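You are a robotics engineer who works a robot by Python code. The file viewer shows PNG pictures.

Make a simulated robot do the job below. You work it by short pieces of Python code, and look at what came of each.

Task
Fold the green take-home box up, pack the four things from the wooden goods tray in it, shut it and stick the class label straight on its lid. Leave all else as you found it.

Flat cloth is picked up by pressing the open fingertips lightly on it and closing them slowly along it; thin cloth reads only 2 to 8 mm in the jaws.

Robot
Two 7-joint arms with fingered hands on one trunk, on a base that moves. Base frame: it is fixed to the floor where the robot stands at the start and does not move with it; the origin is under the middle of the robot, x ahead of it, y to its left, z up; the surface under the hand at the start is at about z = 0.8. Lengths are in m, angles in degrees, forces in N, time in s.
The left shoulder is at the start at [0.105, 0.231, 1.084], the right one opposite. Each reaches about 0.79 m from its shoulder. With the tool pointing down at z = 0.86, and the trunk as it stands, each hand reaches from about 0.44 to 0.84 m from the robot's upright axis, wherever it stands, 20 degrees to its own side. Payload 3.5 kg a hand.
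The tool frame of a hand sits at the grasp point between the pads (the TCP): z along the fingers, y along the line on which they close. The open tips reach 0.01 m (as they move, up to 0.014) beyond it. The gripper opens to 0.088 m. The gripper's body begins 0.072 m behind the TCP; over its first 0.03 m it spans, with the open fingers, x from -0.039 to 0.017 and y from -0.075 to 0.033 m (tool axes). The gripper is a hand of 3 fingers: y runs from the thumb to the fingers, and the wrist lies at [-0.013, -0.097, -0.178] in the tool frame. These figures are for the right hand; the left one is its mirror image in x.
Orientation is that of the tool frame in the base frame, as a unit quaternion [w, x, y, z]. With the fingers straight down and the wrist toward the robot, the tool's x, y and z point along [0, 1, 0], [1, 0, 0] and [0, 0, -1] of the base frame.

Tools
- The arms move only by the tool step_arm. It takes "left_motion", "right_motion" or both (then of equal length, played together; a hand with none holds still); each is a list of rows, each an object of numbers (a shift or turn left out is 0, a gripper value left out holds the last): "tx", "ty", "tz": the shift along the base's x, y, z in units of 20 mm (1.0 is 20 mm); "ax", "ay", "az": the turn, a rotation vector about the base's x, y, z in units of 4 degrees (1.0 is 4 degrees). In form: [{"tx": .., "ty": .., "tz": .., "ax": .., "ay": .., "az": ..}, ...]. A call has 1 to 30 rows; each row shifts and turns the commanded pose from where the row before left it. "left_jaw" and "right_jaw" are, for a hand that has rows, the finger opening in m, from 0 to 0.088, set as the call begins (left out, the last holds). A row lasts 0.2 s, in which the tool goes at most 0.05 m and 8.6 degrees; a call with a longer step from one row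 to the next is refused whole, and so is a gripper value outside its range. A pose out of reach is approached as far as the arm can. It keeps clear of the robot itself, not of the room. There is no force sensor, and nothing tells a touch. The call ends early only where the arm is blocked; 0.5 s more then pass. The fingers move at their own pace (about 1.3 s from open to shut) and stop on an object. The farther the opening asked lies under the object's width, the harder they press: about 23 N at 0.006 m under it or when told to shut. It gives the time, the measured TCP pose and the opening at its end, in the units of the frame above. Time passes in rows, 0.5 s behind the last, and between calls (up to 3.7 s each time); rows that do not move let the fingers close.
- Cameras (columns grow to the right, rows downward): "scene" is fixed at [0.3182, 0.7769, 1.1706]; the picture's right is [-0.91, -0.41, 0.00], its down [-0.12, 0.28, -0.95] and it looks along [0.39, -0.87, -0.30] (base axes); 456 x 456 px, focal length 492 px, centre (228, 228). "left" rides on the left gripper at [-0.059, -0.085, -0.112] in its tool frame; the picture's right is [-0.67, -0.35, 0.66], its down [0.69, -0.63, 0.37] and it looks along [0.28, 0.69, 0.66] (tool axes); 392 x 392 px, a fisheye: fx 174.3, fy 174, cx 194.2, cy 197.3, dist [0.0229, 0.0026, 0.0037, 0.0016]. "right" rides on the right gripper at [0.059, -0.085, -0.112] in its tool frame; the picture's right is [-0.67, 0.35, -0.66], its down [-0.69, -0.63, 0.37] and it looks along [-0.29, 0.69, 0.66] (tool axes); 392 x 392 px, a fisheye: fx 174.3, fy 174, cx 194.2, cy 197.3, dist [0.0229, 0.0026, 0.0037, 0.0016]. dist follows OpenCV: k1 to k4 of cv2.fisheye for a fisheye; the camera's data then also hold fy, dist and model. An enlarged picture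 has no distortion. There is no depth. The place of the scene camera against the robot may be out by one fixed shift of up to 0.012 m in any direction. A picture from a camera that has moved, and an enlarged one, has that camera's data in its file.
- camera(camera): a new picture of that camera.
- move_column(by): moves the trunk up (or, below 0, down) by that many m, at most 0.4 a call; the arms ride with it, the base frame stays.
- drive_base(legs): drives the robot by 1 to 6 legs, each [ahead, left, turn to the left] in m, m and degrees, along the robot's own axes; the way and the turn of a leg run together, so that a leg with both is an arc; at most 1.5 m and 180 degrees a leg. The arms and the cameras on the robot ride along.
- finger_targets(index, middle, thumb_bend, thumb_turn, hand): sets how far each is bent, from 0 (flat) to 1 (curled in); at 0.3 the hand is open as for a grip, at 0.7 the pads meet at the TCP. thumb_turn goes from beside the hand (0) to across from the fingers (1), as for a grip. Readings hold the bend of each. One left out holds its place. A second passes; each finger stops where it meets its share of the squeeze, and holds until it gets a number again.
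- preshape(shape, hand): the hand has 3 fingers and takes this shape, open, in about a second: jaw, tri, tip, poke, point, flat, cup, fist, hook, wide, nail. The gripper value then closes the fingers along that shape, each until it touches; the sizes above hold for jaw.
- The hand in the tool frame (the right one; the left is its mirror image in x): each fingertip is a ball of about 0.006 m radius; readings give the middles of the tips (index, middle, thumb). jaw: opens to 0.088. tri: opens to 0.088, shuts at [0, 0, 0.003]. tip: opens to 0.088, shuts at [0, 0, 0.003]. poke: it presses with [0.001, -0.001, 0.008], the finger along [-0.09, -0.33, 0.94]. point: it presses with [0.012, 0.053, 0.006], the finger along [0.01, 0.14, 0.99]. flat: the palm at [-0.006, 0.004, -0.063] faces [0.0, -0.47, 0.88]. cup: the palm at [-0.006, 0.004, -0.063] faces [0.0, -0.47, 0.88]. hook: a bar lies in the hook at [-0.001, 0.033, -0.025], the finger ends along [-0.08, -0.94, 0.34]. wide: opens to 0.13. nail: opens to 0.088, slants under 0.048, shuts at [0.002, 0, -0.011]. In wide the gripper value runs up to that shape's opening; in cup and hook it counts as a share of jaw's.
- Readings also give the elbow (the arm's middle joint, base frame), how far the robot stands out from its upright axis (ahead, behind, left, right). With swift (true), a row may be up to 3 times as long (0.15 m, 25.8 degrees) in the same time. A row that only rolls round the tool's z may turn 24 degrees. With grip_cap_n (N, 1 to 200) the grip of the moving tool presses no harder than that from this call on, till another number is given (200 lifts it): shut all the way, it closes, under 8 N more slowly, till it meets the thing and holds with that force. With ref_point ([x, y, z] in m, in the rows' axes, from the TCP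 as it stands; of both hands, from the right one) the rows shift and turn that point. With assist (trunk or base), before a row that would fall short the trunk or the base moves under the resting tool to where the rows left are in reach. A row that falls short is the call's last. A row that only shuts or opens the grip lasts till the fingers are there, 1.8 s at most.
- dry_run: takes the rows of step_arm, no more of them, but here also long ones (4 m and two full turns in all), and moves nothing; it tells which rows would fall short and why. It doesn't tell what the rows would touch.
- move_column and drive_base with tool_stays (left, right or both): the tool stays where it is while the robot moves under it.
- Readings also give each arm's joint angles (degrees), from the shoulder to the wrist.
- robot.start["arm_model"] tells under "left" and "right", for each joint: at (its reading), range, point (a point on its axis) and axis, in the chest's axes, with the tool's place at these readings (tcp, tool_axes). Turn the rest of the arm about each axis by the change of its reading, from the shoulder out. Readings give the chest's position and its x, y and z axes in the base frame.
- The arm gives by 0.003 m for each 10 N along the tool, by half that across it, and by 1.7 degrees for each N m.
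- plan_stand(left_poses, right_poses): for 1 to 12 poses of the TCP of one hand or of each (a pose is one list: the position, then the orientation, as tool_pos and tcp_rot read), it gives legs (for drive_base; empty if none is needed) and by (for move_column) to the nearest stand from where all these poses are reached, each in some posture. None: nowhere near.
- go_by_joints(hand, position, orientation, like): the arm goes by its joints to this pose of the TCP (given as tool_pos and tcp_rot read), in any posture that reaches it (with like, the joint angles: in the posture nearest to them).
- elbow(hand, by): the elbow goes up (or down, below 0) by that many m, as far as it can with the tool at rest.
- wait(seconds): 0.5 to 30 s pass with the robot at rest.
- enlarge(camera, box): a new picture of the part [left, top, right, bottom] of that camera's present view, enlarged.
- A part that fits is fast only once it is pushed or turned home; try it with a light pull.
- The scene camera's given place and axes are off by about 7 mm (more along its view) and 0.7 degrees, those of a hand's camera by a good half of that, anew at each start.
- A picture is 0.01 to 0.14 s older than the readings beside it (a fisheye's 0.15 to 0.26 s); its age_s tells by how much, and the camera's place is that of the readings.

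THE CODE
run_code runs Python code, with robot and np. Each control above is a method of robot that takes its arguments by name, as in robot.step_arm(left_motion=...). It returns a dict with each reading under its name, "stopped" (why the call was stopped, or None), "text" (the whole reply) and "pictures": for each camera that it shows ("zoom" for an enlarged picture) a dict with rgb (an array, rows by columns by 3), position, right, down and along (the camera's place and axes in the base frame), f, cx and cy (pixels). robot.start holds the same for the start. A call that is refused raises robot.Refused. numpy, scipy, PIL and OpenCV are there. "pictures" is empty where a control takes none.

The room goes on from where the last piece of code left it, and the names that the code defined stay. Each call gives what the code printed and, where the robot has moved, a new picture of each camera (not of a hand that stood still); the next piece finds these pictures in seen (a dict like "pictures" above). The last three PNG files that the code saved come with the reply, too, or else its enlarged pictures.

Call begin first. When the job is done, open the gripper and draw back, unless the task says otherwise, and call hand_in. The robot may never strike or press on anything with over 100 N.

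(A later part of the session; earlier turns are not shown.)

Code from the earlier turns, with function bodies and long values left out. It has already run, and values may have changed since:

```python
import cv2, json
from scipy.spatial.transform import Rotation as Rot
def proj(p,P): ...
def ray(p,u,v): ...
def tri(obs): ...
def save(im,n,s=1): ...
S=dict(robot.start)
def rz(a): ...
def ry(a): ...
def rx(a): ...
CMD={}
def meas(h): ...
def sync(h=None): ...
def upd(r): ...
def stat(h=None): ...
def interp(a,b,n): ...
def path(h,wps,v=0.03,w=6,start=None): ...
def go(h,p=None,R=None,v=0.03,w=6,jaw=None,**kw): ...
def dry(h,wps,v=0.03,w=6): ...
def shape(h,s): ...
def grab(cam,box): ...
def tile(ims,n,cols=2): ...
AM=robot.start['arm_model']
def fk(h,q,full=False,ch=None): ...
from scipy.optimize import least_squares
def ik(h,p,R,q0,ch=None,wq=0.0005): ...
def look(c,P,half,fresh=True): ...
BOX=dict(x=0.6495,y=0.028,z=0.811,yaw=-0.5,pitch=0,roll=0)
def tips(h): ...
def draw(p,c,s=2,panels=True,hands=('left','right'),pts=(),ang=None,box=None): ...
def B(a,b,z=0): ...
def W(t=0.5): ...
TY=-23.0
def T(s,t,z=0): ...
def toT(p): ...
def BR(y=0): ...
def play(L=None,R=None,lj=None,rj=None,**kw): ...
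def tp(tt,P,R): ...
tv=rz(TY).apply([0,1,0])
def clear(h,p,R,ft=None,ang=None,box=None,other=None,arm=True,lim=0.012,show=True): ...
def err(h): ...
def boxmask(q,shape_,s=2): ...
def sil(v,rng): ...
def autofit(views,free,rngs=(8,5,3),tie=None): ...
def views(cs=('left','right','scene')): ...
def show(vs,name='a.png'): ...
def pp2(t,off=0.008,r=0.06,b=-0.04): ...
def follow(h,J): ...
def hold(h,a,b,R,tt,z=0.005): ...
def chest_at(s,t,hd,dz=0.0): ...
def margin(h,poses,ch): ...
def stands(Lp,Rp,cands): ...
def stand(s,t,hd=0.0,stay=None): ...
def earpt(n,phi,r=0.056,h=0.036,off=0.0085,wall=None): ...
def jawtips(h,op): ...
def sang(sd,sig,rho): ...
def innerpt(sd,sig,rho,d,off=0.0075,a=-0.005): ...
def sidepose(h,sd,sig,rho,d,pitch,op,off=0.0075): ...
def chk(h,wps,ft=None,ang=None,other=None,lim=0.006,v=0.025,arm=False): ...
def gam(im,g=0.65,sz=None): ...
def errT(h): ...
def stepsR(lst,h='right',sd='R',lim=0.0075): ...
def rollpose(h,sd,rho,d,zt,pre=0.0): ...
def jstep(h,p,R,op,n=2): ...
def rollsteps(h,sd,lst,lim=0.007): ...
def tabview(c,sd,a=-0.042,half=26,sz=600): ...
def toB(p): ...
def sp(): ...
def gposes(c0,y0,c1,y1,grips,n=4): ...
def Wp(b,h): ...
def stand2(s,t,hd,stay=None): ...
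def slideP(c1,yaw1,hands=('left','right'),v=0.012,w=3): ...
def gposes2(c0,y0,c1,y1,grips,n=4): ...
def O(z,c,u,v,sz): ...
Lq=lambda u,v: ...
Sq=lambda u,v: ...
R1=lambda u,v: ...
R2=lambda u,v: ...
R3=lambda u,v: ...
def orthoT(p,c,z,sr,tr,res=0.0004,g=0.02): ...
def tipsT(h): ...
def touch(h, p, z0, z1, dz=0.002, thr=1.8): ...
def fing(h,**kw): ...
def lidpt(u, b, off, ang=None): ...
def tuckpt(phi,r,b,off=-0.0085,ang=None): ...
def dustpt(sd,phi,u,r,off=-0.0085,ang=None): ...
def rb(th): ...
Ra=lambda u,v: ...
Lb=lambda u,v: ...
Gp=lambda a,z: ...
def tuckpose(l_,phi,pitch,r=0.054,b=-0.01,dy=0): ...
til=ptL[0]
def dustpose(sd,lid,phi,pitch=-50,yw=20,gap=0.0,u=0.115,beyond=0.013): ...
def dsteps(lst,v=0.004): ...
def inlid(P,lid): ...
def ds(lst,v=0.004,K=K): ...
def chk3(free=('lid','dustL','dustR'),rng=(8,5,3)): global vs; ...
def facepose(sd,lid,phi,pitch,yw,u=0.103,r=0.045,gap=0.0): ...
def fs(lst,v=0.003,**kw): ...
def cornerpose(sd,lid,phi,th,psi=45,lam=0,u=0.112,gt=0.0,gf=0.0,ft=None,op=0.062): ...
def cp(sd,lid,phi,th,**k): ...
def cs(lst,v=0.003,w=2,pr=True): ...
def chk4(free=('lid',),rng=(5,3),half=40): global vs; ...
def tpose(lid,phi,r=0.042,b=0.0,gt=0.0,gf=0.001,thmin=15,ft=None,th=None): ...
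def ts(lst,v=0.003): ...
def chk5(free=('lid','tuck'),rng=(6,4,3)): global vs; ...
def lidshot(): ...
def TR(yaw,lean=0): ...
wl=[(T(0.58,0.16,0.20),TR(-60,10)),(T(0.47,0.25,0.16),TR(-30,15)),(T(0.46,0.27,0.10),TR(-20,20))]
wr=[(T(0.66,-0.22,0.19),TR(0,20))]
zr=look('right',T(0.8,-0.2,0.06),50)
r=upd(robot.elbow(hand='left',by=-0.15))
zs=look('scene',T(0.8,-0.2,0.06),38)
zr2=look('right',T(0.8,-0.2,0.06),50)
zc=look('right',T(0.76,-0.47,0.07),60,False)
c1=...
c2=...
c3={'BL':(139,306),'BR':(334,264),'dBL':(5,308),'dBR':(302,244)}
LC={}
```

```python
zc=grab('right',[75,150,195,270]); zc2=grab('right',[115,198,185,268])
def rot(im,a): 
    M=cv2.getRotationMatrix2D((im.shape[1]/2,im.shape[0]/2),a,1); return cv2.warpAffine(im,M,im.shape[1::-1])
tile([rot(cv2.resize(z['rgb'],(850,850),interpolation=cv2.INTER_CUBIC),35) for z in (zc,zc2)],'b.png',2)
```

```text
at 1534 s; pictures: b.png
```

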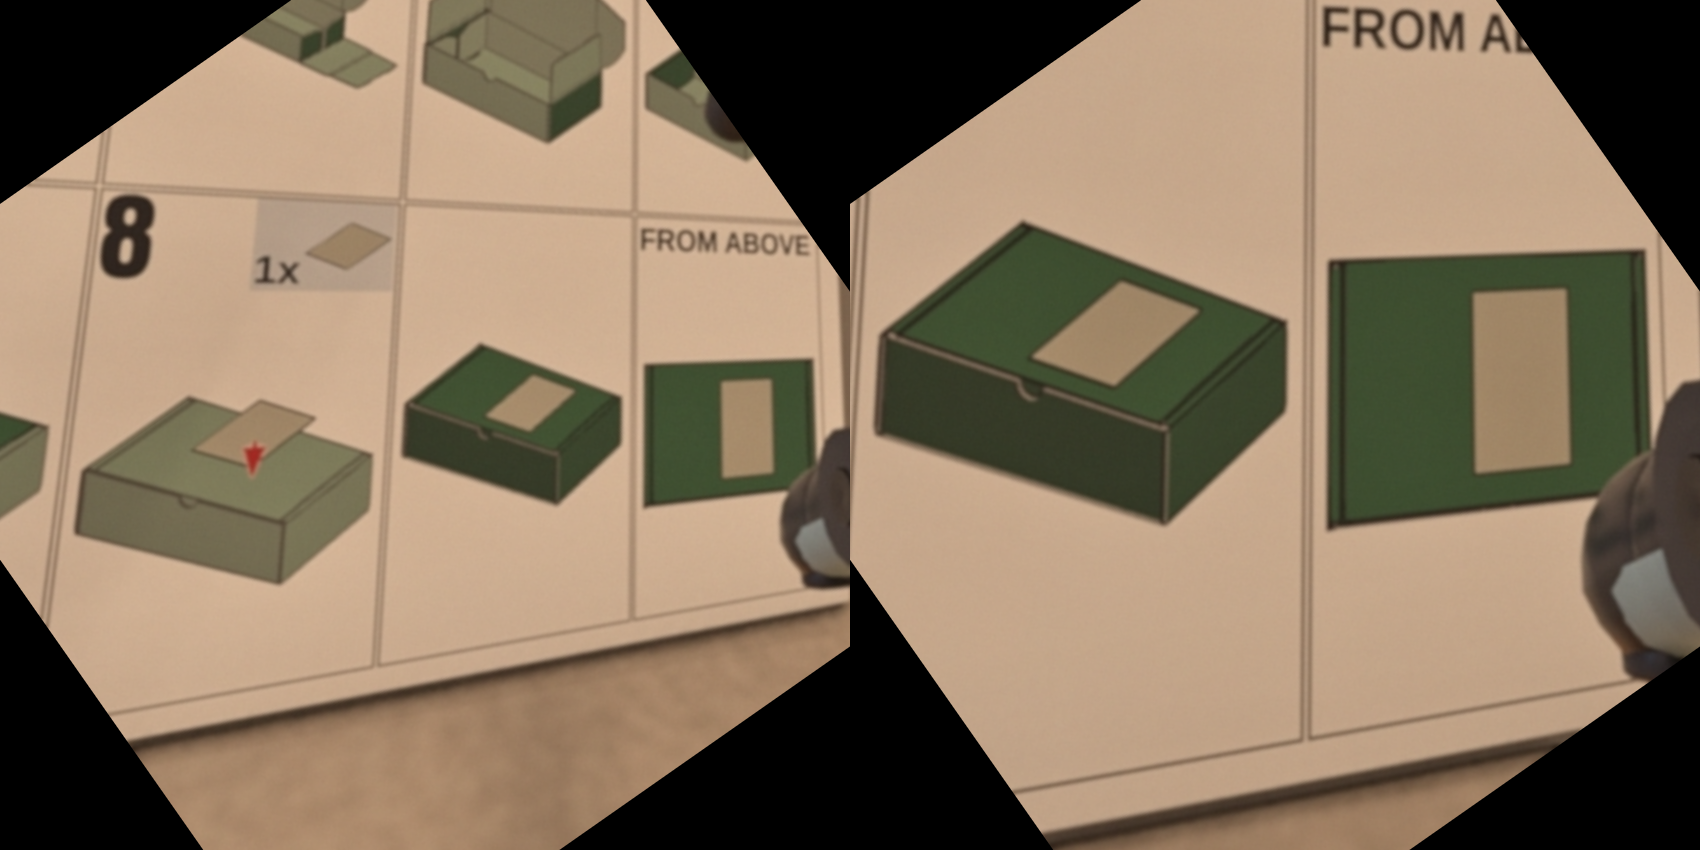

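```python
bx=np.float32([[80,123],[80,-123],[-80,-123],[-80,123]]) # a,b : BL(back-left),BR,FR,FL
for nm,bc,lc in (('above',[(1329,261),(1645,250),(1652,488),(1328,528)],[(1472,293),(1567,288),(1572,464),(1475,474)]),('oblique',[(1024,221),(1287,321),(1166,428),(884,332)],[(1123,280),(1201,310),(1115,387),(1029,357)])):
    H=cv2.getPerspectiveTransform(np.float32(bc),bx); q=cv2.perspectiveTransform(np.float32([lc]),H)[0]; print(nm,np.round(q,1).tolist(),q.mean(0))
go('right',T(0.60,-0.30,0.20),TR(0,20),v=0.025); stat()
```

```text
above [[56.20000076293945, 18.700000762939453], [56.5, -56.5], [-58.400001525878906, -57.5], [-57.900001525878906, 18.0]] [ -0.92236614 -19.310324  ]
oblique [[57.900001525878906, 18.0], [57.0, -55.599998474121094], [-55.70000076293945, -58.0], [-55.5, 18.899999618530273]] [  0.93662167 -19.173273  ]
left pos [0.5265 0.0681 0.8984] err mm [-0.4  0.   0.3] rot err [-0. -0.  0.] open 0.0809 jaw q [5.8, 77.8, 6.5, 136.7, 58.8, -62.6, 63.8]
right pos [ 0.4375 -0.5075  0.9975] err mm [ 2.4  3.1 -1. ] rot err [-0.1 -0.1 -0. ] open 0.058 jaw q [102.7, 67.9, -82.7, 87.0, 73.6, -47.5, 63.5]
at 1537 s; pictures: scene, right
```

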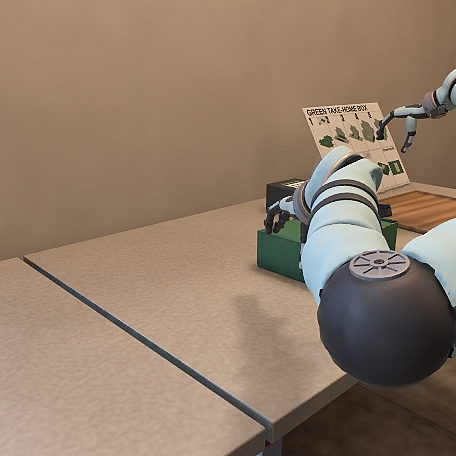

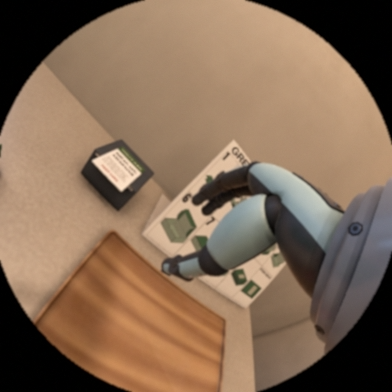

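```python
def FLIP(yaw,pitch=0):  # yaw rel. table; tool z forward, pitched down by pitch; thumb on top
    M=np.array([[0,0,1],[-1,0,0],[0,-1,0]],float); return rz(TY+yaw)*ry(pitch)*Rot.from_matrix(M)
print(np.round(rz(-TY).apply(FLIP(0).as_matrix().T),2))
def bestq(h,p,R,ch,n=12):
    rg=np.array(AM[h]['range']); out=[]; rs=np.random.RandomState(0)
    for i in range(n):
        q0=np.array([70,55,-50,90,0,0,0])+rs.uniform(-1,1,7)*[30,20,40,20,150,70,150]
        q,e=ik(h,p,R,q0,ch)
        if e<0.1:
            mg=np.minimum(q-rg[:,0],rg[:,1]-q); out.append((round(min(mg.min(),(q[3]-20)*1.5)),np.round(q).astype(int).tolist()))
    return sorted(out)[::-1][:2]
Pg=T(0.738,-0.1935,0.0745); Pl=B(-0.045,-0.019,0.074+0.03)
for c in [(-0.045,-0.06,0),(-0.045,0.0,0),(-0.045,0.05,0),(-0.12,0.15,0)]:
    ch=chest_at(*c); print(c); print('  grab',bestq('right',Pg,FLIP(-1),ch)); print('  lay',bestq('right',Pl,FLIP(1.8,15),ch))
```

```text
[[ 0. -1.  0.]
 [ 0.  0. -1.]
 [ 1.  0. -0.]]
(-0.045, -0.06, 0)
  grab [(61, [92, 38, -83, 67, 53, -58, -89]), (60, [89, 37, -77, 67, 51, -60, -92])]
  lay [(41, [116, 18, -91, 96, 91, -97, -43]), (40, [109, 17, -83, 96, 89, -106, -43])]
(-0.045, 0.0, 0)
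  grab [(68, [84, 45, -71, 71, 50, -57, -98]), (65, [77, 42, -58, 71, 47, -62, -105])]
  lay [(36, [115, 28, -93, 108, 88, -95, -41]), (36, [105, 28, -82, 108, 87, -108, -42])]
(-0.045, 0.05, 0)
  grab [(69, [86, 52, -78, 72, 53, -49, -100]), (63, [89, 52, -84, 72, 53, -47, -98])]
  lay [(27, [113, 38, -93, 117, 85, -95, -42]), (27, [106, 38, -86, 117, 86, -103, -42])]
(-0.12, 0.15, 0)
  grab [(-5, [88, 34, -64, 17, 90, -33, -171]), (-5, [87, 34, -60, 17, 87, -33, -171])]
  lay [(32, [67, 39, -42, 112, 75, -121, -77]), (32, [65, 36, -38, 112, 74, -124, -78])]
at 1537 s; pictures: none, as the robot has not moved
```

```python
go('left',T(0.48,0.25,0.18),None,v=0.02)
stand2(-0.06,0.0,0); stat(); print(toT(CMD['left'][0]),toT(CMD['right'][0]))
Ph=T(0.60,-0.20,0.20)
for sg in (1,-1):
    R0=TR(0,60); wr=[(Ph,R0)]+[(Ph,TR(0,60+k*5)*rz(sg*45*k)) for k in (1,2,3,4)]
    print(sg,np.degrees((wr[-1][1]*FLIP(0,10).inv()).magnitude())); r=dry('right',wr)
    q=np.array(S['right_joint angles'],float); cur=CMD['right']
    for w_ in wr:
        for pp in interp(cur,w_,4): q,e=ik('right',pp[0],pp[1],q)
        cur=w_; print('   ',np.round(q),round(e,2))
```

```text
None [-0.0578, 0.0214, -22.9]
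robot T (array([-0.062, -0.003]), 0.1)
left pos [0.5216 0.0994 0.9768] err mm [0. 0. 0.] rot err [0. 0. 0.] open 0.0809 jaw q [22.8, 89.1, 3.0, 133.5, 74.4, -67.2, 68.7]
right pos [ 0.5176 -0.4619  0.9973] err mm [0. 0. 0.] rot err [0. 0. 0.] open 0.058 jaw q [102.7, 68.0, -82.7, 87.1, 73.5, -47.5, 63.6]
[0.44129666 0.29530354 0.1783    ] [ 0.65693202 -0.22293876  0.1988    ]
1 2.2935305976867488e-14
right hand would fall short: row 9, 10 (row 9: the arm would meet the robot's body; short by 0.001 m and 24.0 degrees; another posture of the arm reaches the last pose; with assist the robot looks for a place from which the rows are in reach)
right fingertips at the last pose, as now bent (base frame): [[0.469, -0.423, 0.964], [0.476, -0.409, 0.963], [0.483, -0.421, 1.032]]
    [ 72.  67. -64. 115.   1. -77. 121.] 0.0
    [  60.   42.  -42.  109.    7. -109.  148.] 0.0
    [  58.   17.  -20.  102.    7. -124.  171.] 0.0
    [  65.  -17.   19.  100.  -14. -112.  171.] 0.0
    [  99.  -22.   74.   97.   -7. -114.  171.] 4.49
-1 5.508882304545857e-15
every row is in reach
right fingertips at the last pose, as now bent (base frame): [[0.469, -0.423, 0.964], [0.476, -0.409, 0.963], [0.483, -0.421, 1.032]]
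    [ 72.  67. -64. 115.   1. -77. 121.] 0.0
    [ 84.  78. -80. 111. -23. -38.  96.] 0.0
    [ 110.   80. -105.  106.  -34.   -8.   65.] 0.0
    [ 144.   62. -146.  103.  -59.    1.   70.] 0.0
    [ 148.   50. -146.  104. -114.   31.   84.] 0.0
at 1541 s; pictures: scene, right, left
```

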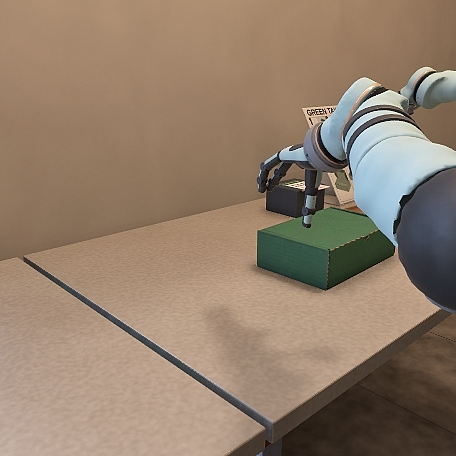

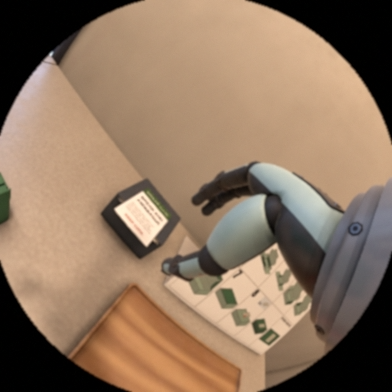

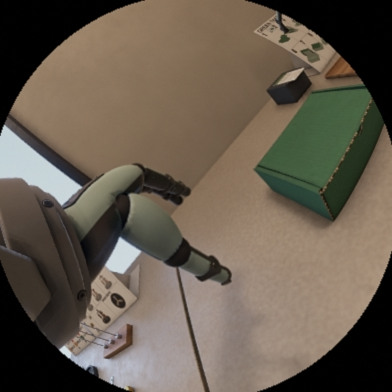

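```python
go('right',T(0.57,-0.20,0.26),TR(0,30),v=0.02)
q0=np.array(S['right_joint angles'],float); print(q0)
Ph=T(0.58,-0.20,0.21); Rh=FLIP(-1,10)
q1,e=ik('right',Ph,Rh,np.array([100,55,-80,100,70,-70,-70.])); print(np.round(q1),e)
for k in np.linspace(0,1,7):
    P,RR=fk('right',q0+(q1-q0)*k); print(np.round(toT(P),3),np.round(toT(P+RR@[0.059,-0.085,-0.112]),3))
```

```text
[105.9  76.7 -77.9 116.4  61.  -75.2 102.3]
[106.  69. -82. 110.  84. -80. -83.] 2.8694196112954357e-05
[ 0.566 -0.198  0.261] [ 0.436 -0.139  0.314]
[ 0.562 -0.211  0.242] [ 0.423 -0.159  0.278]
[ 0.562 -0.223  0.231] [ 0.415 -0.192  0.259]
[ 0.565 -0.229  0.226] [ 0.415 -0.228  0.258]
[ 0.57  -0.228  0.223] [ 0.429 -0.256  0.272]
[ 0.577 -0.218  0.219] [ 0.453 -0.267  0.293]
[ 0.58 -0.2   0.21] [ 0.483 -0.257  0.313]
at 1543 s; pictures: scene, right
```

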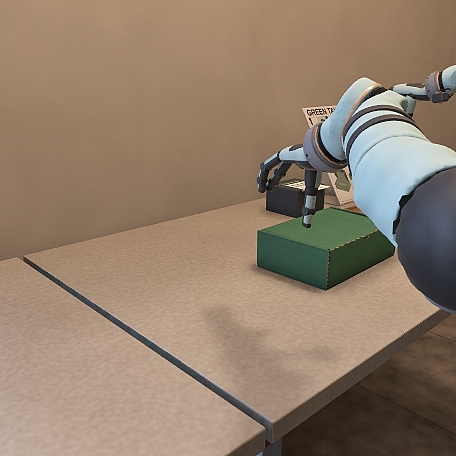

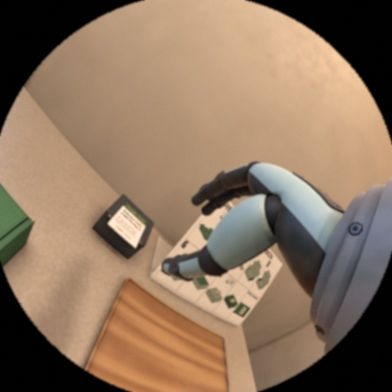

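```python
qq=Rh.as_quat(); r=upd(robot.go_by_joints(hand='right',position=[float(x) for x in Ph],orientation=[float(qq[3]),float(qq[0]),float(qq[1]),float(qq[2])],like=[float(x) for x in q1])); print(r['stopped']); sync(); stat()
wr=[(T(0.66,-0.1935,0.10),FLIP(-1,0))]; r=dry('right',wr); assert 'every row' in r['text']
play(R=path('right',wr,0.02,3),rj=0.03); stat(); print(S['right_fingertips'])
zr3=look('right',T(0.79,-0.19,0.07),60)
save(draw(zr3,'right',2,panels=False,pts=[LC[k] for k in LC]),'b.png')
```

```text
None
left pos [0.5217 0.0996 0.9769] err mm [0. 0. 0.] rot err [0. 0. 0.] open 0.0809 jaw q [22.1, 90.6, 5.7, 133.8, 76.4, -67.4, 68.8]
right pos [ 0.4556 -0.4104  1.0086] err mm [0. 0. 0.] rot err [0. 0. 0.] open 0.058 jaw q [108.5, 69.8, -82.6, 111.1, 86.1, -81.6, -81.9]
every row is in reach
right fingertips at the last pose, as now bent (base frame): [[0.532, -0.443, 0.864], [0.54, -0.429, 0.863], [0.535, -0.437, 0.933]]
left pos [0.522  0.0993 0.9768] err mm [ 0.3 -0.3 -0.1] rot err [-0.2  0.  -0. ] open 0.0809 jaw q [22.1, 90.6, 5.9, 133.8, 76.4, -67.4, 68.9]
right pos [ 0.5313 -0.4371  0.8979] err mm [-0.6 -1.1 -0.6] rot err [ 0.5  0.1 -0.1] open 0.0296 jaw q [92.4, 56.9, -84.2, 94.0, 53.2, -64.8, -79.4]
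[[0.0045, 0.0206, 0.0036], [-0.0083, 0.021, 0.0029], [-0.0003, -0.021, 0.004]]
at 1548 s; pictures: scene, right, b.png
```

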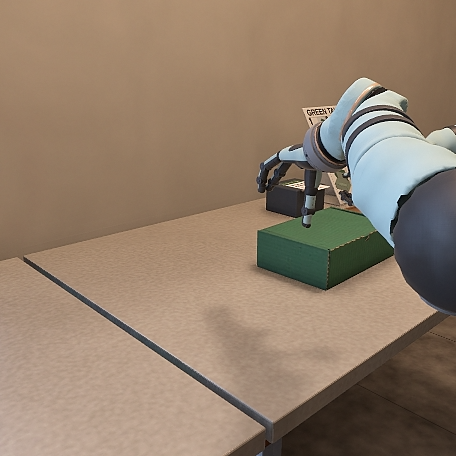

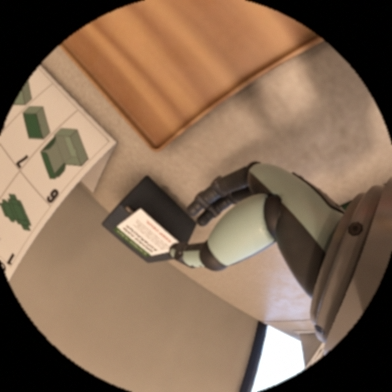

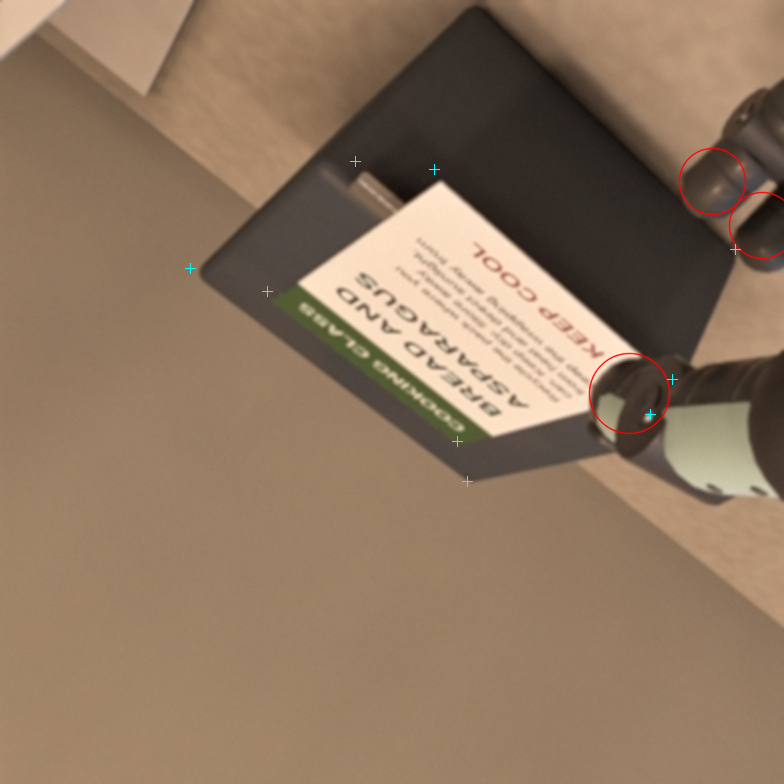

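```python
wl=[(T(0.60,0.20,0.17),TR(-35,25)),(T(0.72,0.06,0.11),TR(-50,40))]
r=dry('left',wl); assert 'every row' in r['text']
cur=CMD['left']
for w_ in wl:
    for q in interp(cur,w_,2): clear('left',q[0],q[1],lim=0.03)
    cur=w_
play(L=path('left',wl,0.02,4))
go('right',T(0.708,-0.1935,0.0745),FLIP(-1,0),v=0.01); stat()
zl4=look('left',T(0.74,-0.19,0.07),33); zr4=look('right',T(0.76,-0.19,0.07),60)
tile([draw(zl4,'left',2,panels=False,pts=[LC[k] for k in LC]),draw(zr4,'right',2,panels=False,pts=[LC[k] for k in LC])],'b.png',2)
```

```text
every row is in reach
left fingertips at the last pose, as now bent (base frame): [[0.693, -0.265, 0.938], [0.706, -0.261, 0.939], [0.675, -0.192, 0.876]]
left ik 0.00 [48, 72, -16, 117, 78, -67, 47] []
left ik 0.00 [62, 58, -24, 95, 86, -61, 19] []
left ik 0.00 [69, 47, -34, 76, 92, -43, -5] []
left ik 0.00 [95, 37, -88, 41, 2, 30, 77] []
left pos [ 0.6867 -0.2266  0.9096] err mm [ 0.5 -0.5  1.1] rot err [0.1 0.3 0.2] open 0.0809 jaw q [76.5, 24.0, -18.6, 43.5, 106.2, -48.1, -45.0]
right pos [ 0.5771 -0.4541  0.8724] err mm [ 1.   0.7 -0.6] rot err [ 0.1 -0.  -0.1] open 0.0296 jaw q [91.3, 48.9, -84.9, 77.5, 51.4, -55.5, -87.3]
at 1555 s; pictures: scene, right, left, b.png
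```

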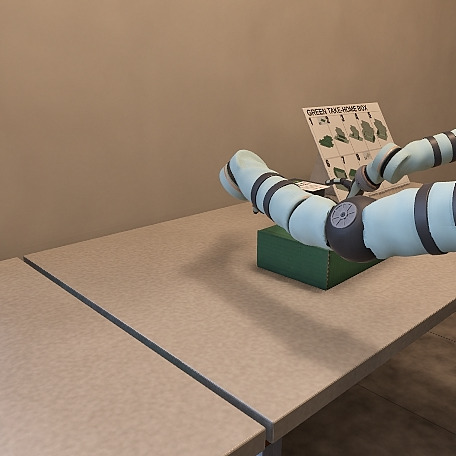

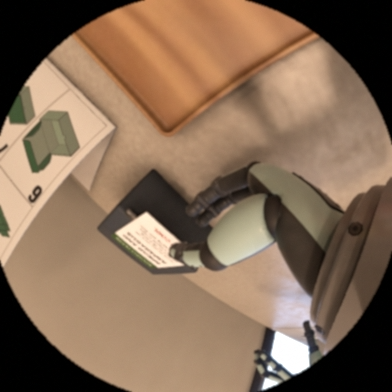

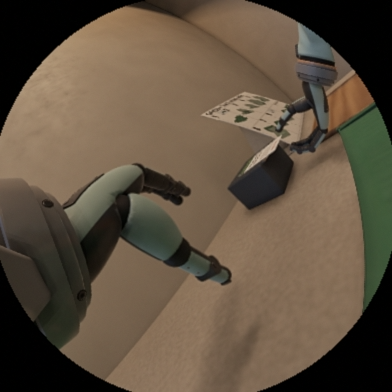

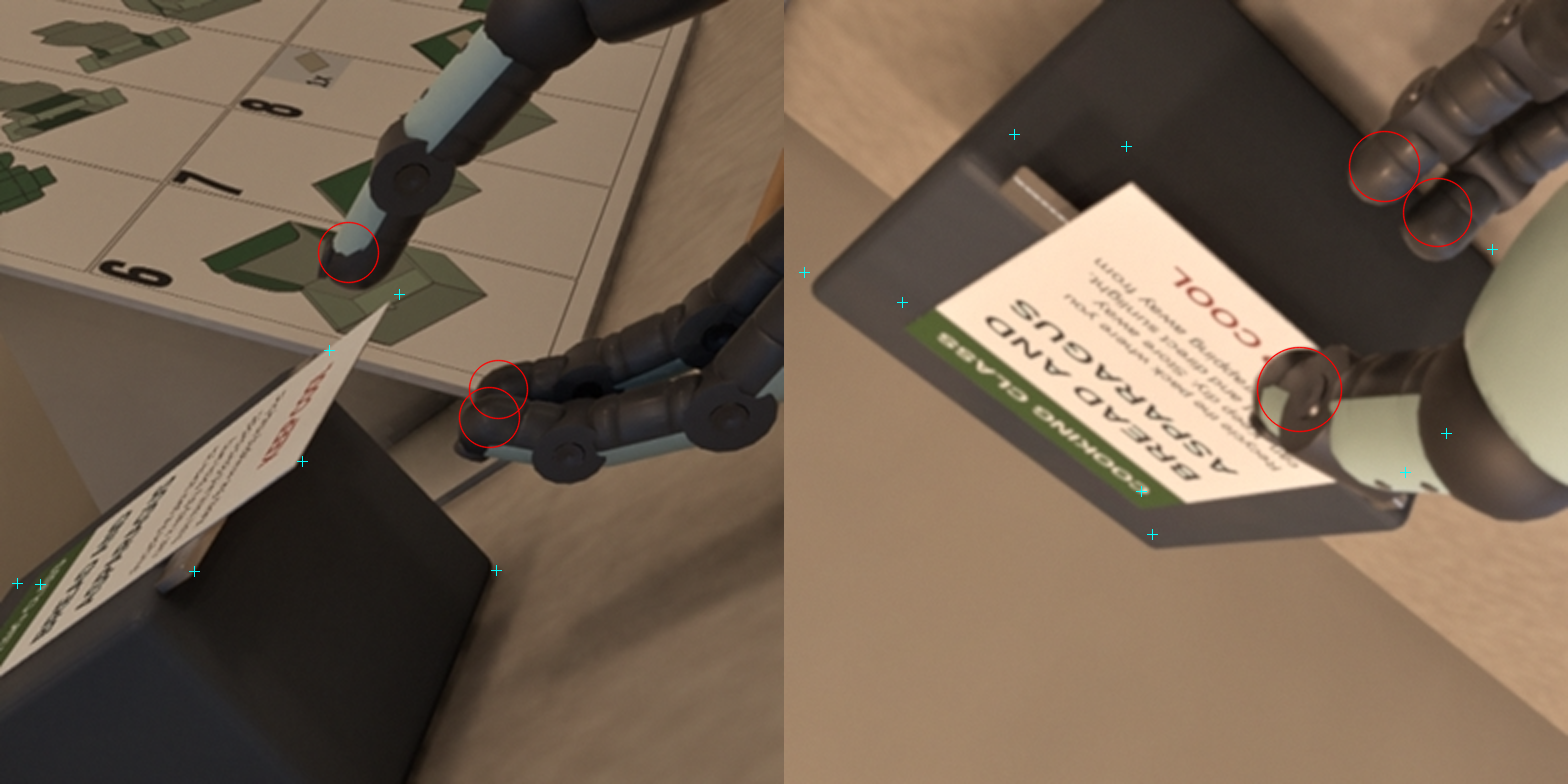

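```python
oFR=[O(zr,'right',*c1['FR'],800),O(zr2,'right',*c2['FR'],800),O(zr3,'right',441,180,784),O(zl4,'left',390,302,784),O(zr4,'right',1132-784,182,784)]
oFL=[O(zr,'right',*c1['FL'],800),O(zr2,'right',*c2['FL'],800),O(zl4,'left',297,464,784)]
for o in (oFR,oFR[2:],oFR[3:],oFR[:2]+oFR[3:4],oFL): X,e=tri(o); print(np.round(toT(X),4),np.round(e,4))
print([np.round(toT(t),4) for t in tips('right')])
for nm,uv in (('FR',(390,302)),('FL',(297,464))):
    p_,u_,v_=O(zl4,'left',*uv,784); d=ray(p_,u_,v_); c_=np.array(p_['position']); t_={'FR':-0.2308,'FL':-0.1546}[nm]
    k=(t_-c_@tv)/(d@tv); print(nm,np.round(toT(c_+k*d),4),np.round(toT(c_),3))
for uv,t_ in (((349,258),-0.1925),((487,425),-0.184)):
    p_,u_,v_=O(zl4,'left',*uv,784); d=ray(p_,u_,v_); c_=np.array(p_['position']); k=(t_-c_@tv)/(d@tv); print(np.round(toT(c_+k*d),4))
```

```text
[ 0.7271 -0.2288  0.0757] [0.0021 0.0025 0.0009 0.0008 0.0035]
[ 0.7276 -0.2271  0.0762] [0.0013 0.0008 0.002 ]
[ 0.7276 -0.2264  0.0768] [0.0013 0.0013]
[ 0.7277 -0.2307  0.0744] [0.0007 0.0013 0.001 ]
[ 0.7287 -0.1544  0.0744] [0.0002 0.0006 0.0005]
[array([ 0.7122, -0.197 ,  0.0533]), array([ 0.7117, -0.1842,  0.0529]), array([ 0.7127, -0.1923,  0.0949])]
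FR [ 0.7287 -0.2308  0.0749] [0.587 0.126 0.139]
FL [ 0.7292 -0.1546  0.0746] [0.587 0.126 0.139]
[ 0.7134 -0.1925  0.0938]
[ 0.7128 -0.184   0.0519]
at 1555 s; pictures: none, as the robot has not moved
```

```python
go('right',T(0.720,-0.1930,0.0753),FLIP(-1,0),v=0.004,jaw=0.016)
go('right',T(0.7350,-0.1930,0.0753),FLIP(-1,0),v=0.003); print(errT('right'),[np.round(toT(t),4) for t in tips('right')])
za=look('left',T(0.76,-0.19,0.07),33)
go('right',None,None,jaw=0.0,grip_cap_n=7); W(1.0); print(errT('right'),S['right_opening'],[np.round(toT(t),4) for t in tips('right')],S['right_fingertips'])
zb=look('left',T(0.76,-0.19,0.07),33); zc=look('right',T(0.77,-0.19,0.07),60)
tile([cv2.resize(gam(z['rgb'],0.8),(600,600),interpolation=cv2.INTER_CUBIC) for z in (za,zb,zc)],'b.png',3)
```

```text
[-0.8 -1.4 -0.7] [array([ 0.7383, -0.1991,  0.0608]), array([ 0.7376, -0.1855,  0.0607]), array([ 0.7361, -0.1954,  0.0891])]
[-0.4 -1.5 -0.6] 0.0 [array([ 0.7376, -0.2001,  0.0714]), array([ 0.7372, -0.1856,  0.0716]), array([ 0.7362, -0.1944,  0.0809])] [[0.0055, 0.0033, 0.0031], [-0.009, 0.0031, 0.0024], [-0.0002, -0.0062, 0.0016]]
at 1560 s; pictures: scene, right, b.png
```

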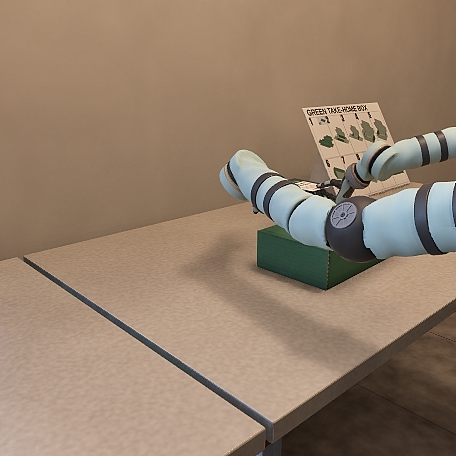

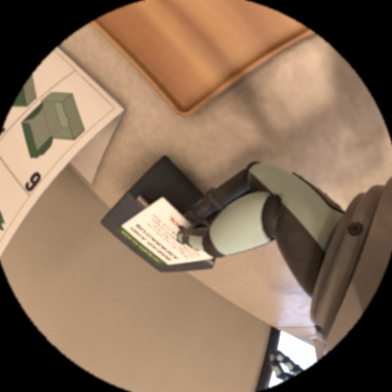

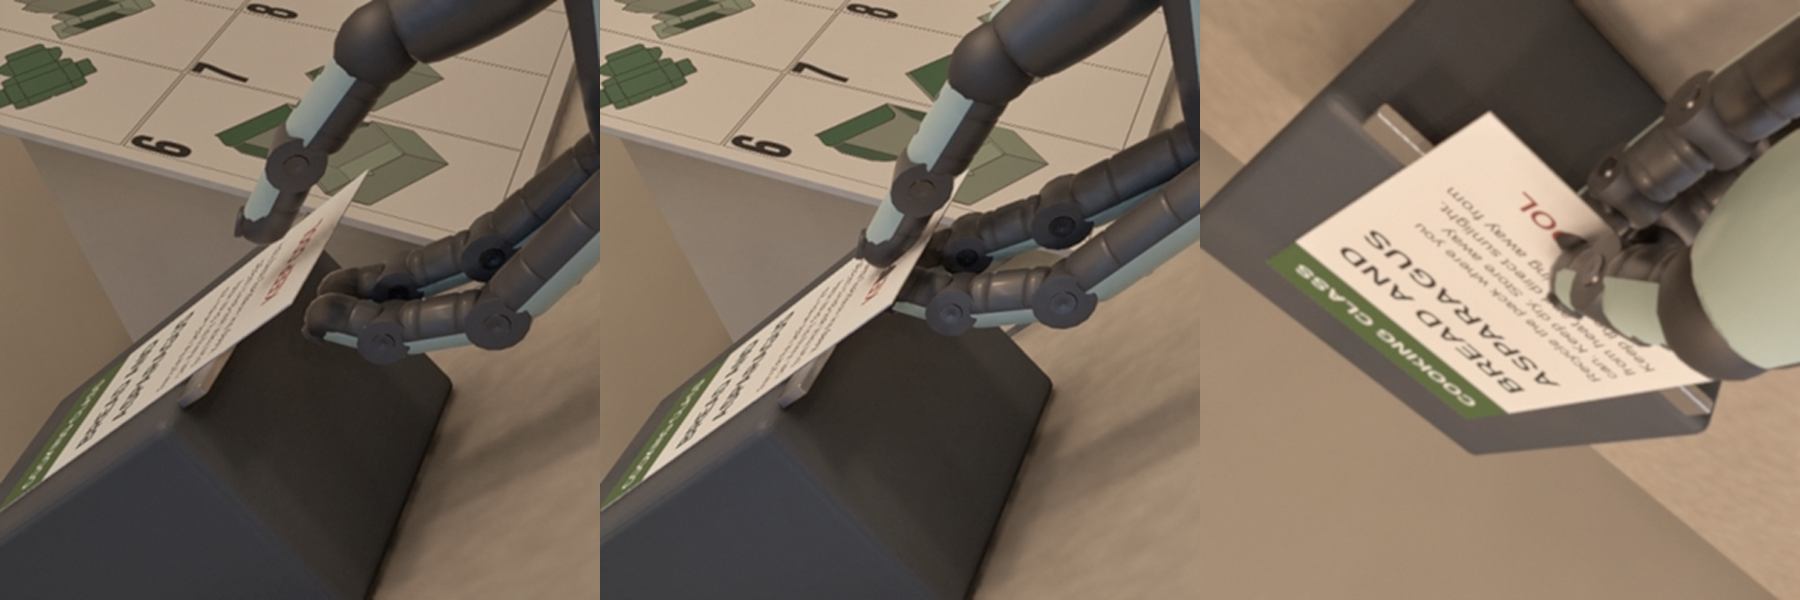

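```python
go('right',T(0.725,-0.1930,0.0785),FLIP(-1,0),v=0.0015); print(errT('right'),S['right_opening'],S['right_fingertips'])
zb=look('left',T(0.76,-0.19,0.07),40); zc=look('right',T(0.77,-0.19,0.07),60)
tile([cv2.resize(gam(z['rgb'],0.8),(800,800),interpolation=cv2.INTER_CUBIC) for z in (zb,zc)],'b.png',2)
```

```text
[ 1.  -0.6  1.1] 0.0 [[0.0055, 0.0033, 0.0031], [-0.009, 0.0031, 0.0024], [-0.0002, -0.0062, 0.0016]]
at 1562 s; pictures: scene, right, b.png
```

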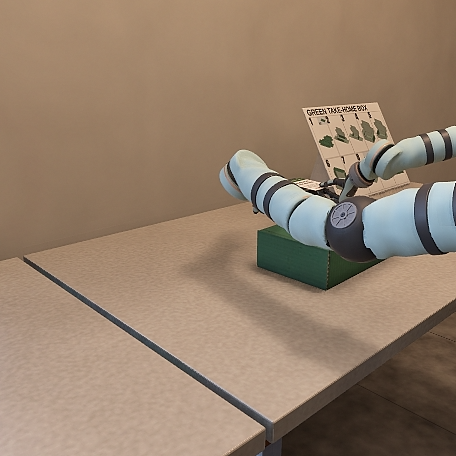

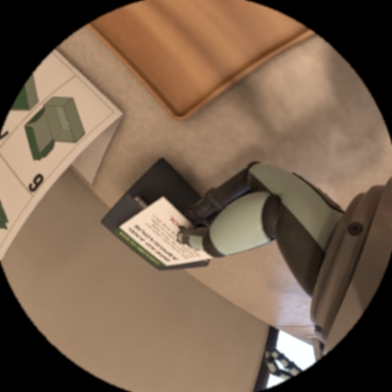

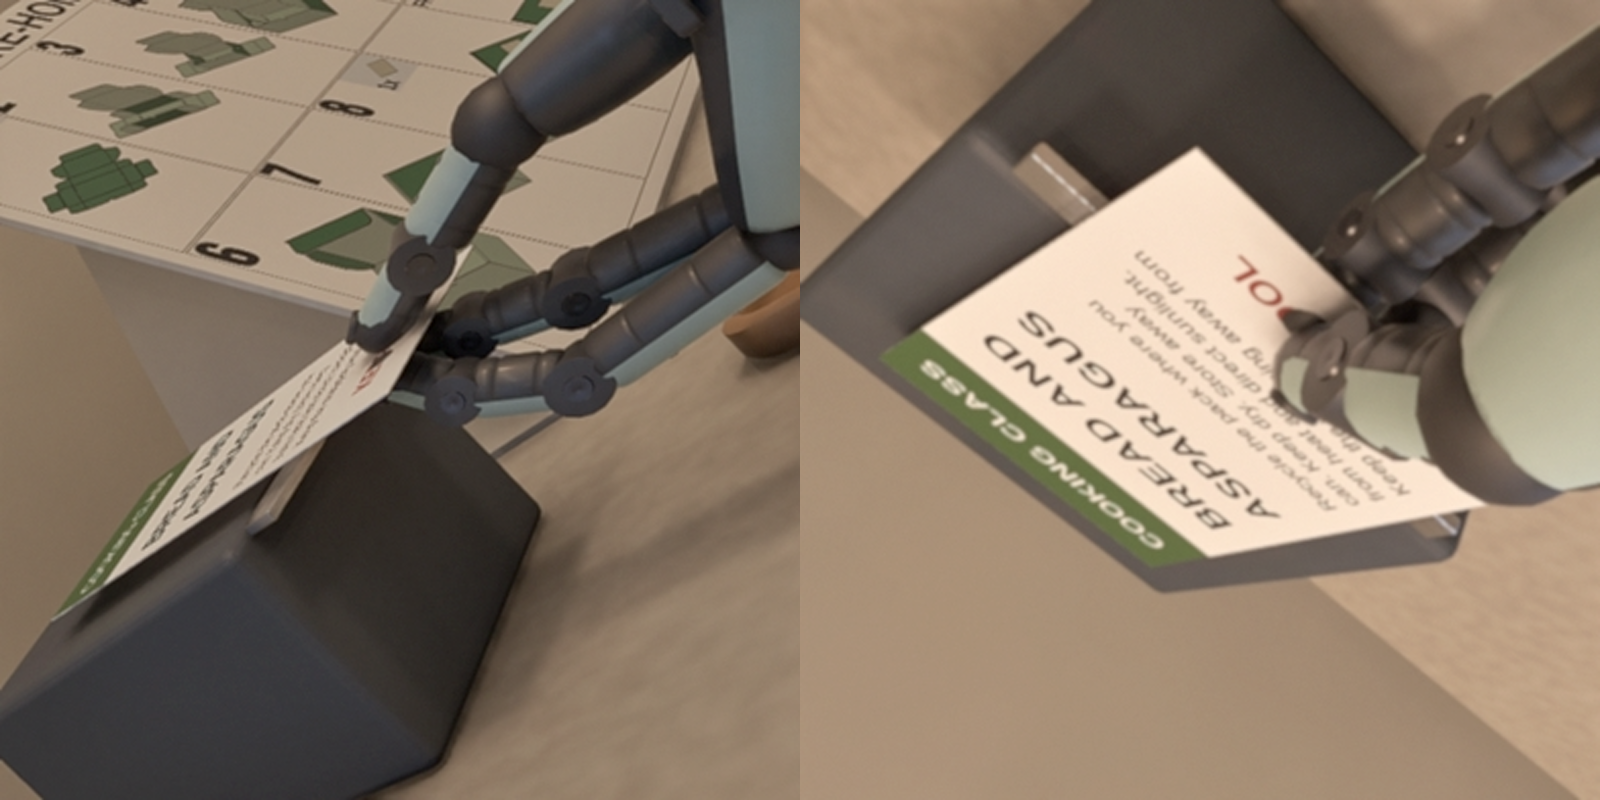

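```python
go('right',T(0.705,-0.1930,0.095),FLIP(-1,0),v=0.003)
go('right',T(0.66,-0.17,0.125),FLIP(-1,0),v=0.008); W(0.5)
Pc=CMD['right'][0]+CMD['right'][1].apply([0,0,0.045])
zb=look('left',Pc,45); zc=look('right',Pc,60); zs=look('scene',Pc,40)
tile([cv2.resize(gam(z['rgb'],0.8),(800,800),interpolation=cv2.INTER_CUBIC) for z in (zb,zc)],'b.png',2)
print(S['right_fingertips'])
```

```text
[[0.0055, 0.0033, 0.0031], [-0.009, 0.0031, 0.0024], [0.0005, -0.0064, 0.0023]]
at 1566 s; pictures: scene, right, b.png
```

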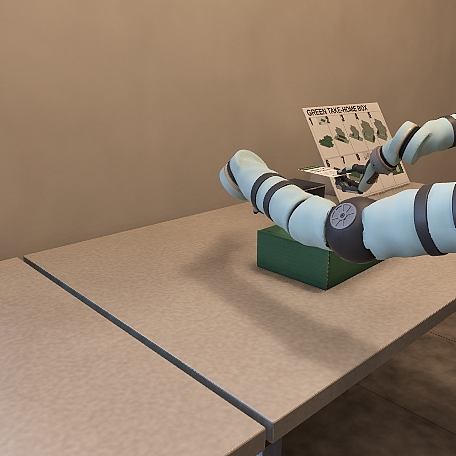

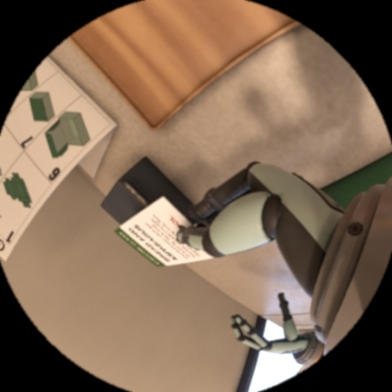

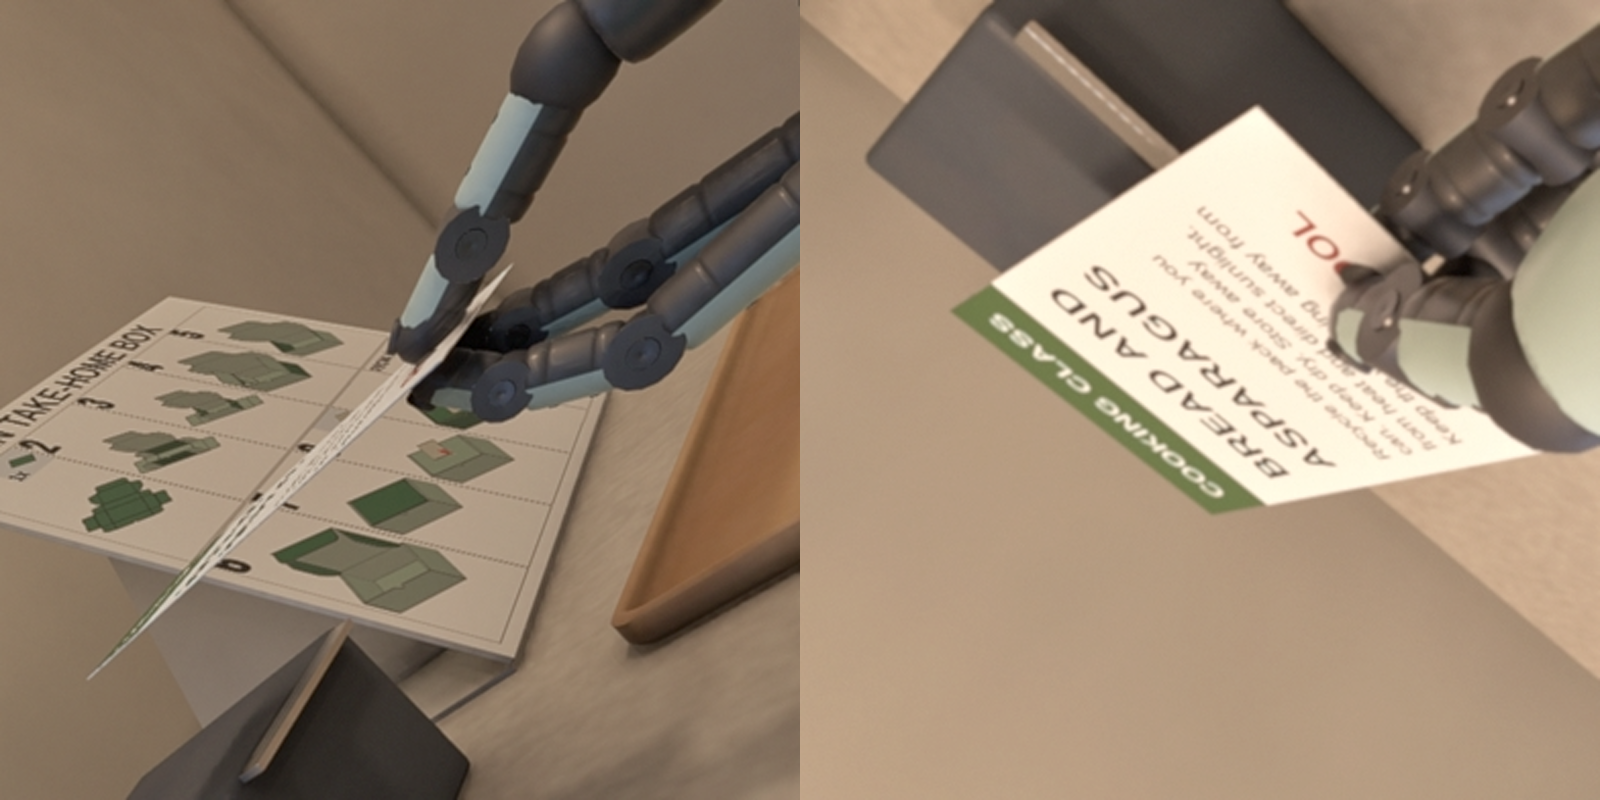

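```python
LAB={'FL':(-0.057,0.038),'FR':(-0.057,-0.038),'BR':(0.057,-0.038),'BL':(0.057,0.038)}
def fitlab(obs,x0=None):
    # obs: (name,(pic,u,v)); pose in table axes: centre(3), yaw,pitch,roll
    def pose(x): return x[:3],rz(TY+x[3])*ry(x[4])*rx(x[5])
    def res(x):
        c_,R_=pose(x); return np.concatenate([(proj(p_,c_+R_.apply([*LAB[k],0]))-[u,v])/p_['f']*np.linalg.norm(c_-p_['position'])*1000 for k,(p_,u,v) in obs])
    s=least_squares(res,x0 if x0 is not None else np.r_[Pc,0,0,0],x_scale=[.001]*3+[1]*3); print(np.round(toT(s.x[:3]),4),np.round(s.x[3:],2),np.round(s.fun,1)); return pose(s.x)
ob=[('FR',O(zb,'left',512,263,800)),('BL',O(zb,'left',88,680,800)),('FR',O(zc,'right',457,105,800)),('BR',O(zc,'right',150,311,800)),('BL',O(zc,'right',412,516,800))]
c_,R_=fitlab(ob)
pm,Rm=meas('right')[:2]
print('in tool',np.round(Rm.inv().apply(c_-pm),4),np.round((Rm.inv()*R_).as_matrix(),3))
c2_,R2_=fitlab(ob[2:]); print('in tool (right only)',np.round(Rm.inv().apply(c2_-pm),4),np.round((Rm.inv()*R2_).as_matrix(),3))
```

```text
[ 0.711  -0.1688  0.1274] [-1.54 -2.78 -1.31] [-0.  -0.8 -2.4  0.5  0.1 -0.9  0.   0.   0.6 -1.5]
in tool [-0.0018 -0.0012  0.0502] [[ 0.01  -1.    -0.025]
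 [-0.048  0.024 -0.999]
 [ 0.999  0.011 -0.047]]
[ 0.7102 -0.1688  0.129 ] [-1.66 -2.25  0.04] [ 0.  0.  0. -0. -0.  0.]
in tool (right only) [-0.0019 -0.0029  0.0494] [[ 0.012 -1.    -0.001]
 [-0.039  0.    -0.999]
 [ 0.999  0.012 -0.038]]
at 1566 s; pictures: none, as the robot has not moved
```

```python
LT=(np.array([-0.0018,-0.002,0.0498]),Rm.inv()*rz(TY-1.6)*ry(-2.5)*rx(-0.7))
RL=rb(10)*BR(-75)
wl=[(T(0.68,0.14,0.17),TR(-55,30)),(tp(til,B(0.055,0.07,0.15),RL),RL)]
r=dry('left',wl); assert 'every row' in r['text']
play(L=path('left',wl,0.02,4)); shape('left','point'); W(1); print(S['left_fingertips']); stat()
vs=views(); autofit(vs,['x','y','yaw'],(4,3)); show(vs)
def labpose(a=0.0,b=-0.019,p=15,h=0.0,yaw=0.0):
    # far edge h above the lid at a+0.057
    Rl=rz(BOX['yaw']+yaw)*ry(p); E=B(a+0.057,b,0.0737+h); c=E-Rl.apply([0.057,0,0]); R=Rl*LT[1].inv()
    return c-R.apply(LT[0]),R
for h_ in (0.03,0.0):
    p,R=labpose(h=h_); C=clear('right',p,R,lim=0.02)
    for z in (0.15,0.085): clear('left',tp(til,B(0.05,-0.019,z),RL),RL,other=C,lim=0.03)
```

```text
every row is in reach
left fingertips at the last pose, as now bent (base frame): [[0.593, -0.102, 0.949], [0.606, -0.105, 0.951], [0.608, -0.006, 0.946]]
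left point [0.25, 0.98, 0.99, 0.59] [[-0.012, 0.0573, -0.0021], [0.0077, -0.0057, -0.0466], [-0.0158, 0.0281, -0.0237]] 0.0
[[-0.0112, 0.0524, 0.0007], [0.0072, -0.0053, -0.048], [-0.015, 0.0248, -0.0222]]
left pos [ 0.603  -0.0537  0.9521] err mm [1.1 0.7 3.2] rot err [-0.1 -0.1  0.4] open 0.0 point q [75.6, 53.8, -31.0, 80.4, 117.7, -92.6, -13.0]
right pos [ 0.542  -0.4141  0.9246] err mm [0.9 0.3 1.1] rot err [ 0.2 -0.1  0. ] open 0.0 jaw q [96.9, 54.8, -84.7, 94.2, 57.5, -69.0, -78.2]
fit {'x': 0.5056, 'y': -0.1517, 'yaw': -21.7} [0.5247 0.0579] med 1.08 {'base': 44, 'front': 33, 'back': 29, 'lid': 41, 'tuck': 6, 'feL': 21, 'beL': 28, 'sideL': 57, 'innerL': 4, 'feR': 4, 'beR': 1, 'sideR': 21, 'spineR': 16, 'innerR': 18}
right ik 0.00 [118, 31, -91, 106, 94, -92, -48] []
left ik 0.00 [81, 44, -37, 81, 109, -89, -5] []
left ik 0.00 [74, 42, -37, 81, 103, -83, -10] [(4, 'idx2', 'lid'), (20, 'idx2', 'back'), (24, 'th2', 'lid')]
right ik 0.00 [114, 30, -92, 105, 89, -92, -47] [(3, 'mid1', 'front'), (3, 'mid2', 'front'), (6, 'idx1', 'front'), (6, 'mid1', 'lid'), (6, 'mid1', 'tuck'), (7, 'idx2', 'front'), (7, 'mid2', 'lid'), (7, 'mid2', 'tuck'), (10, 'idx1', 'lid')]
left ik 0.00 [81, 44, -37, 81, 109, -89, -5] []
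left ik 0.00 [74, 42, -37, 81, 103, -83, -10] [(4, 'idx2', 'lid'), (20, 'idx2', 'back'), (24, 'th2', 'lid')]
at 1573 s; pictures: scene, left, a.png
```

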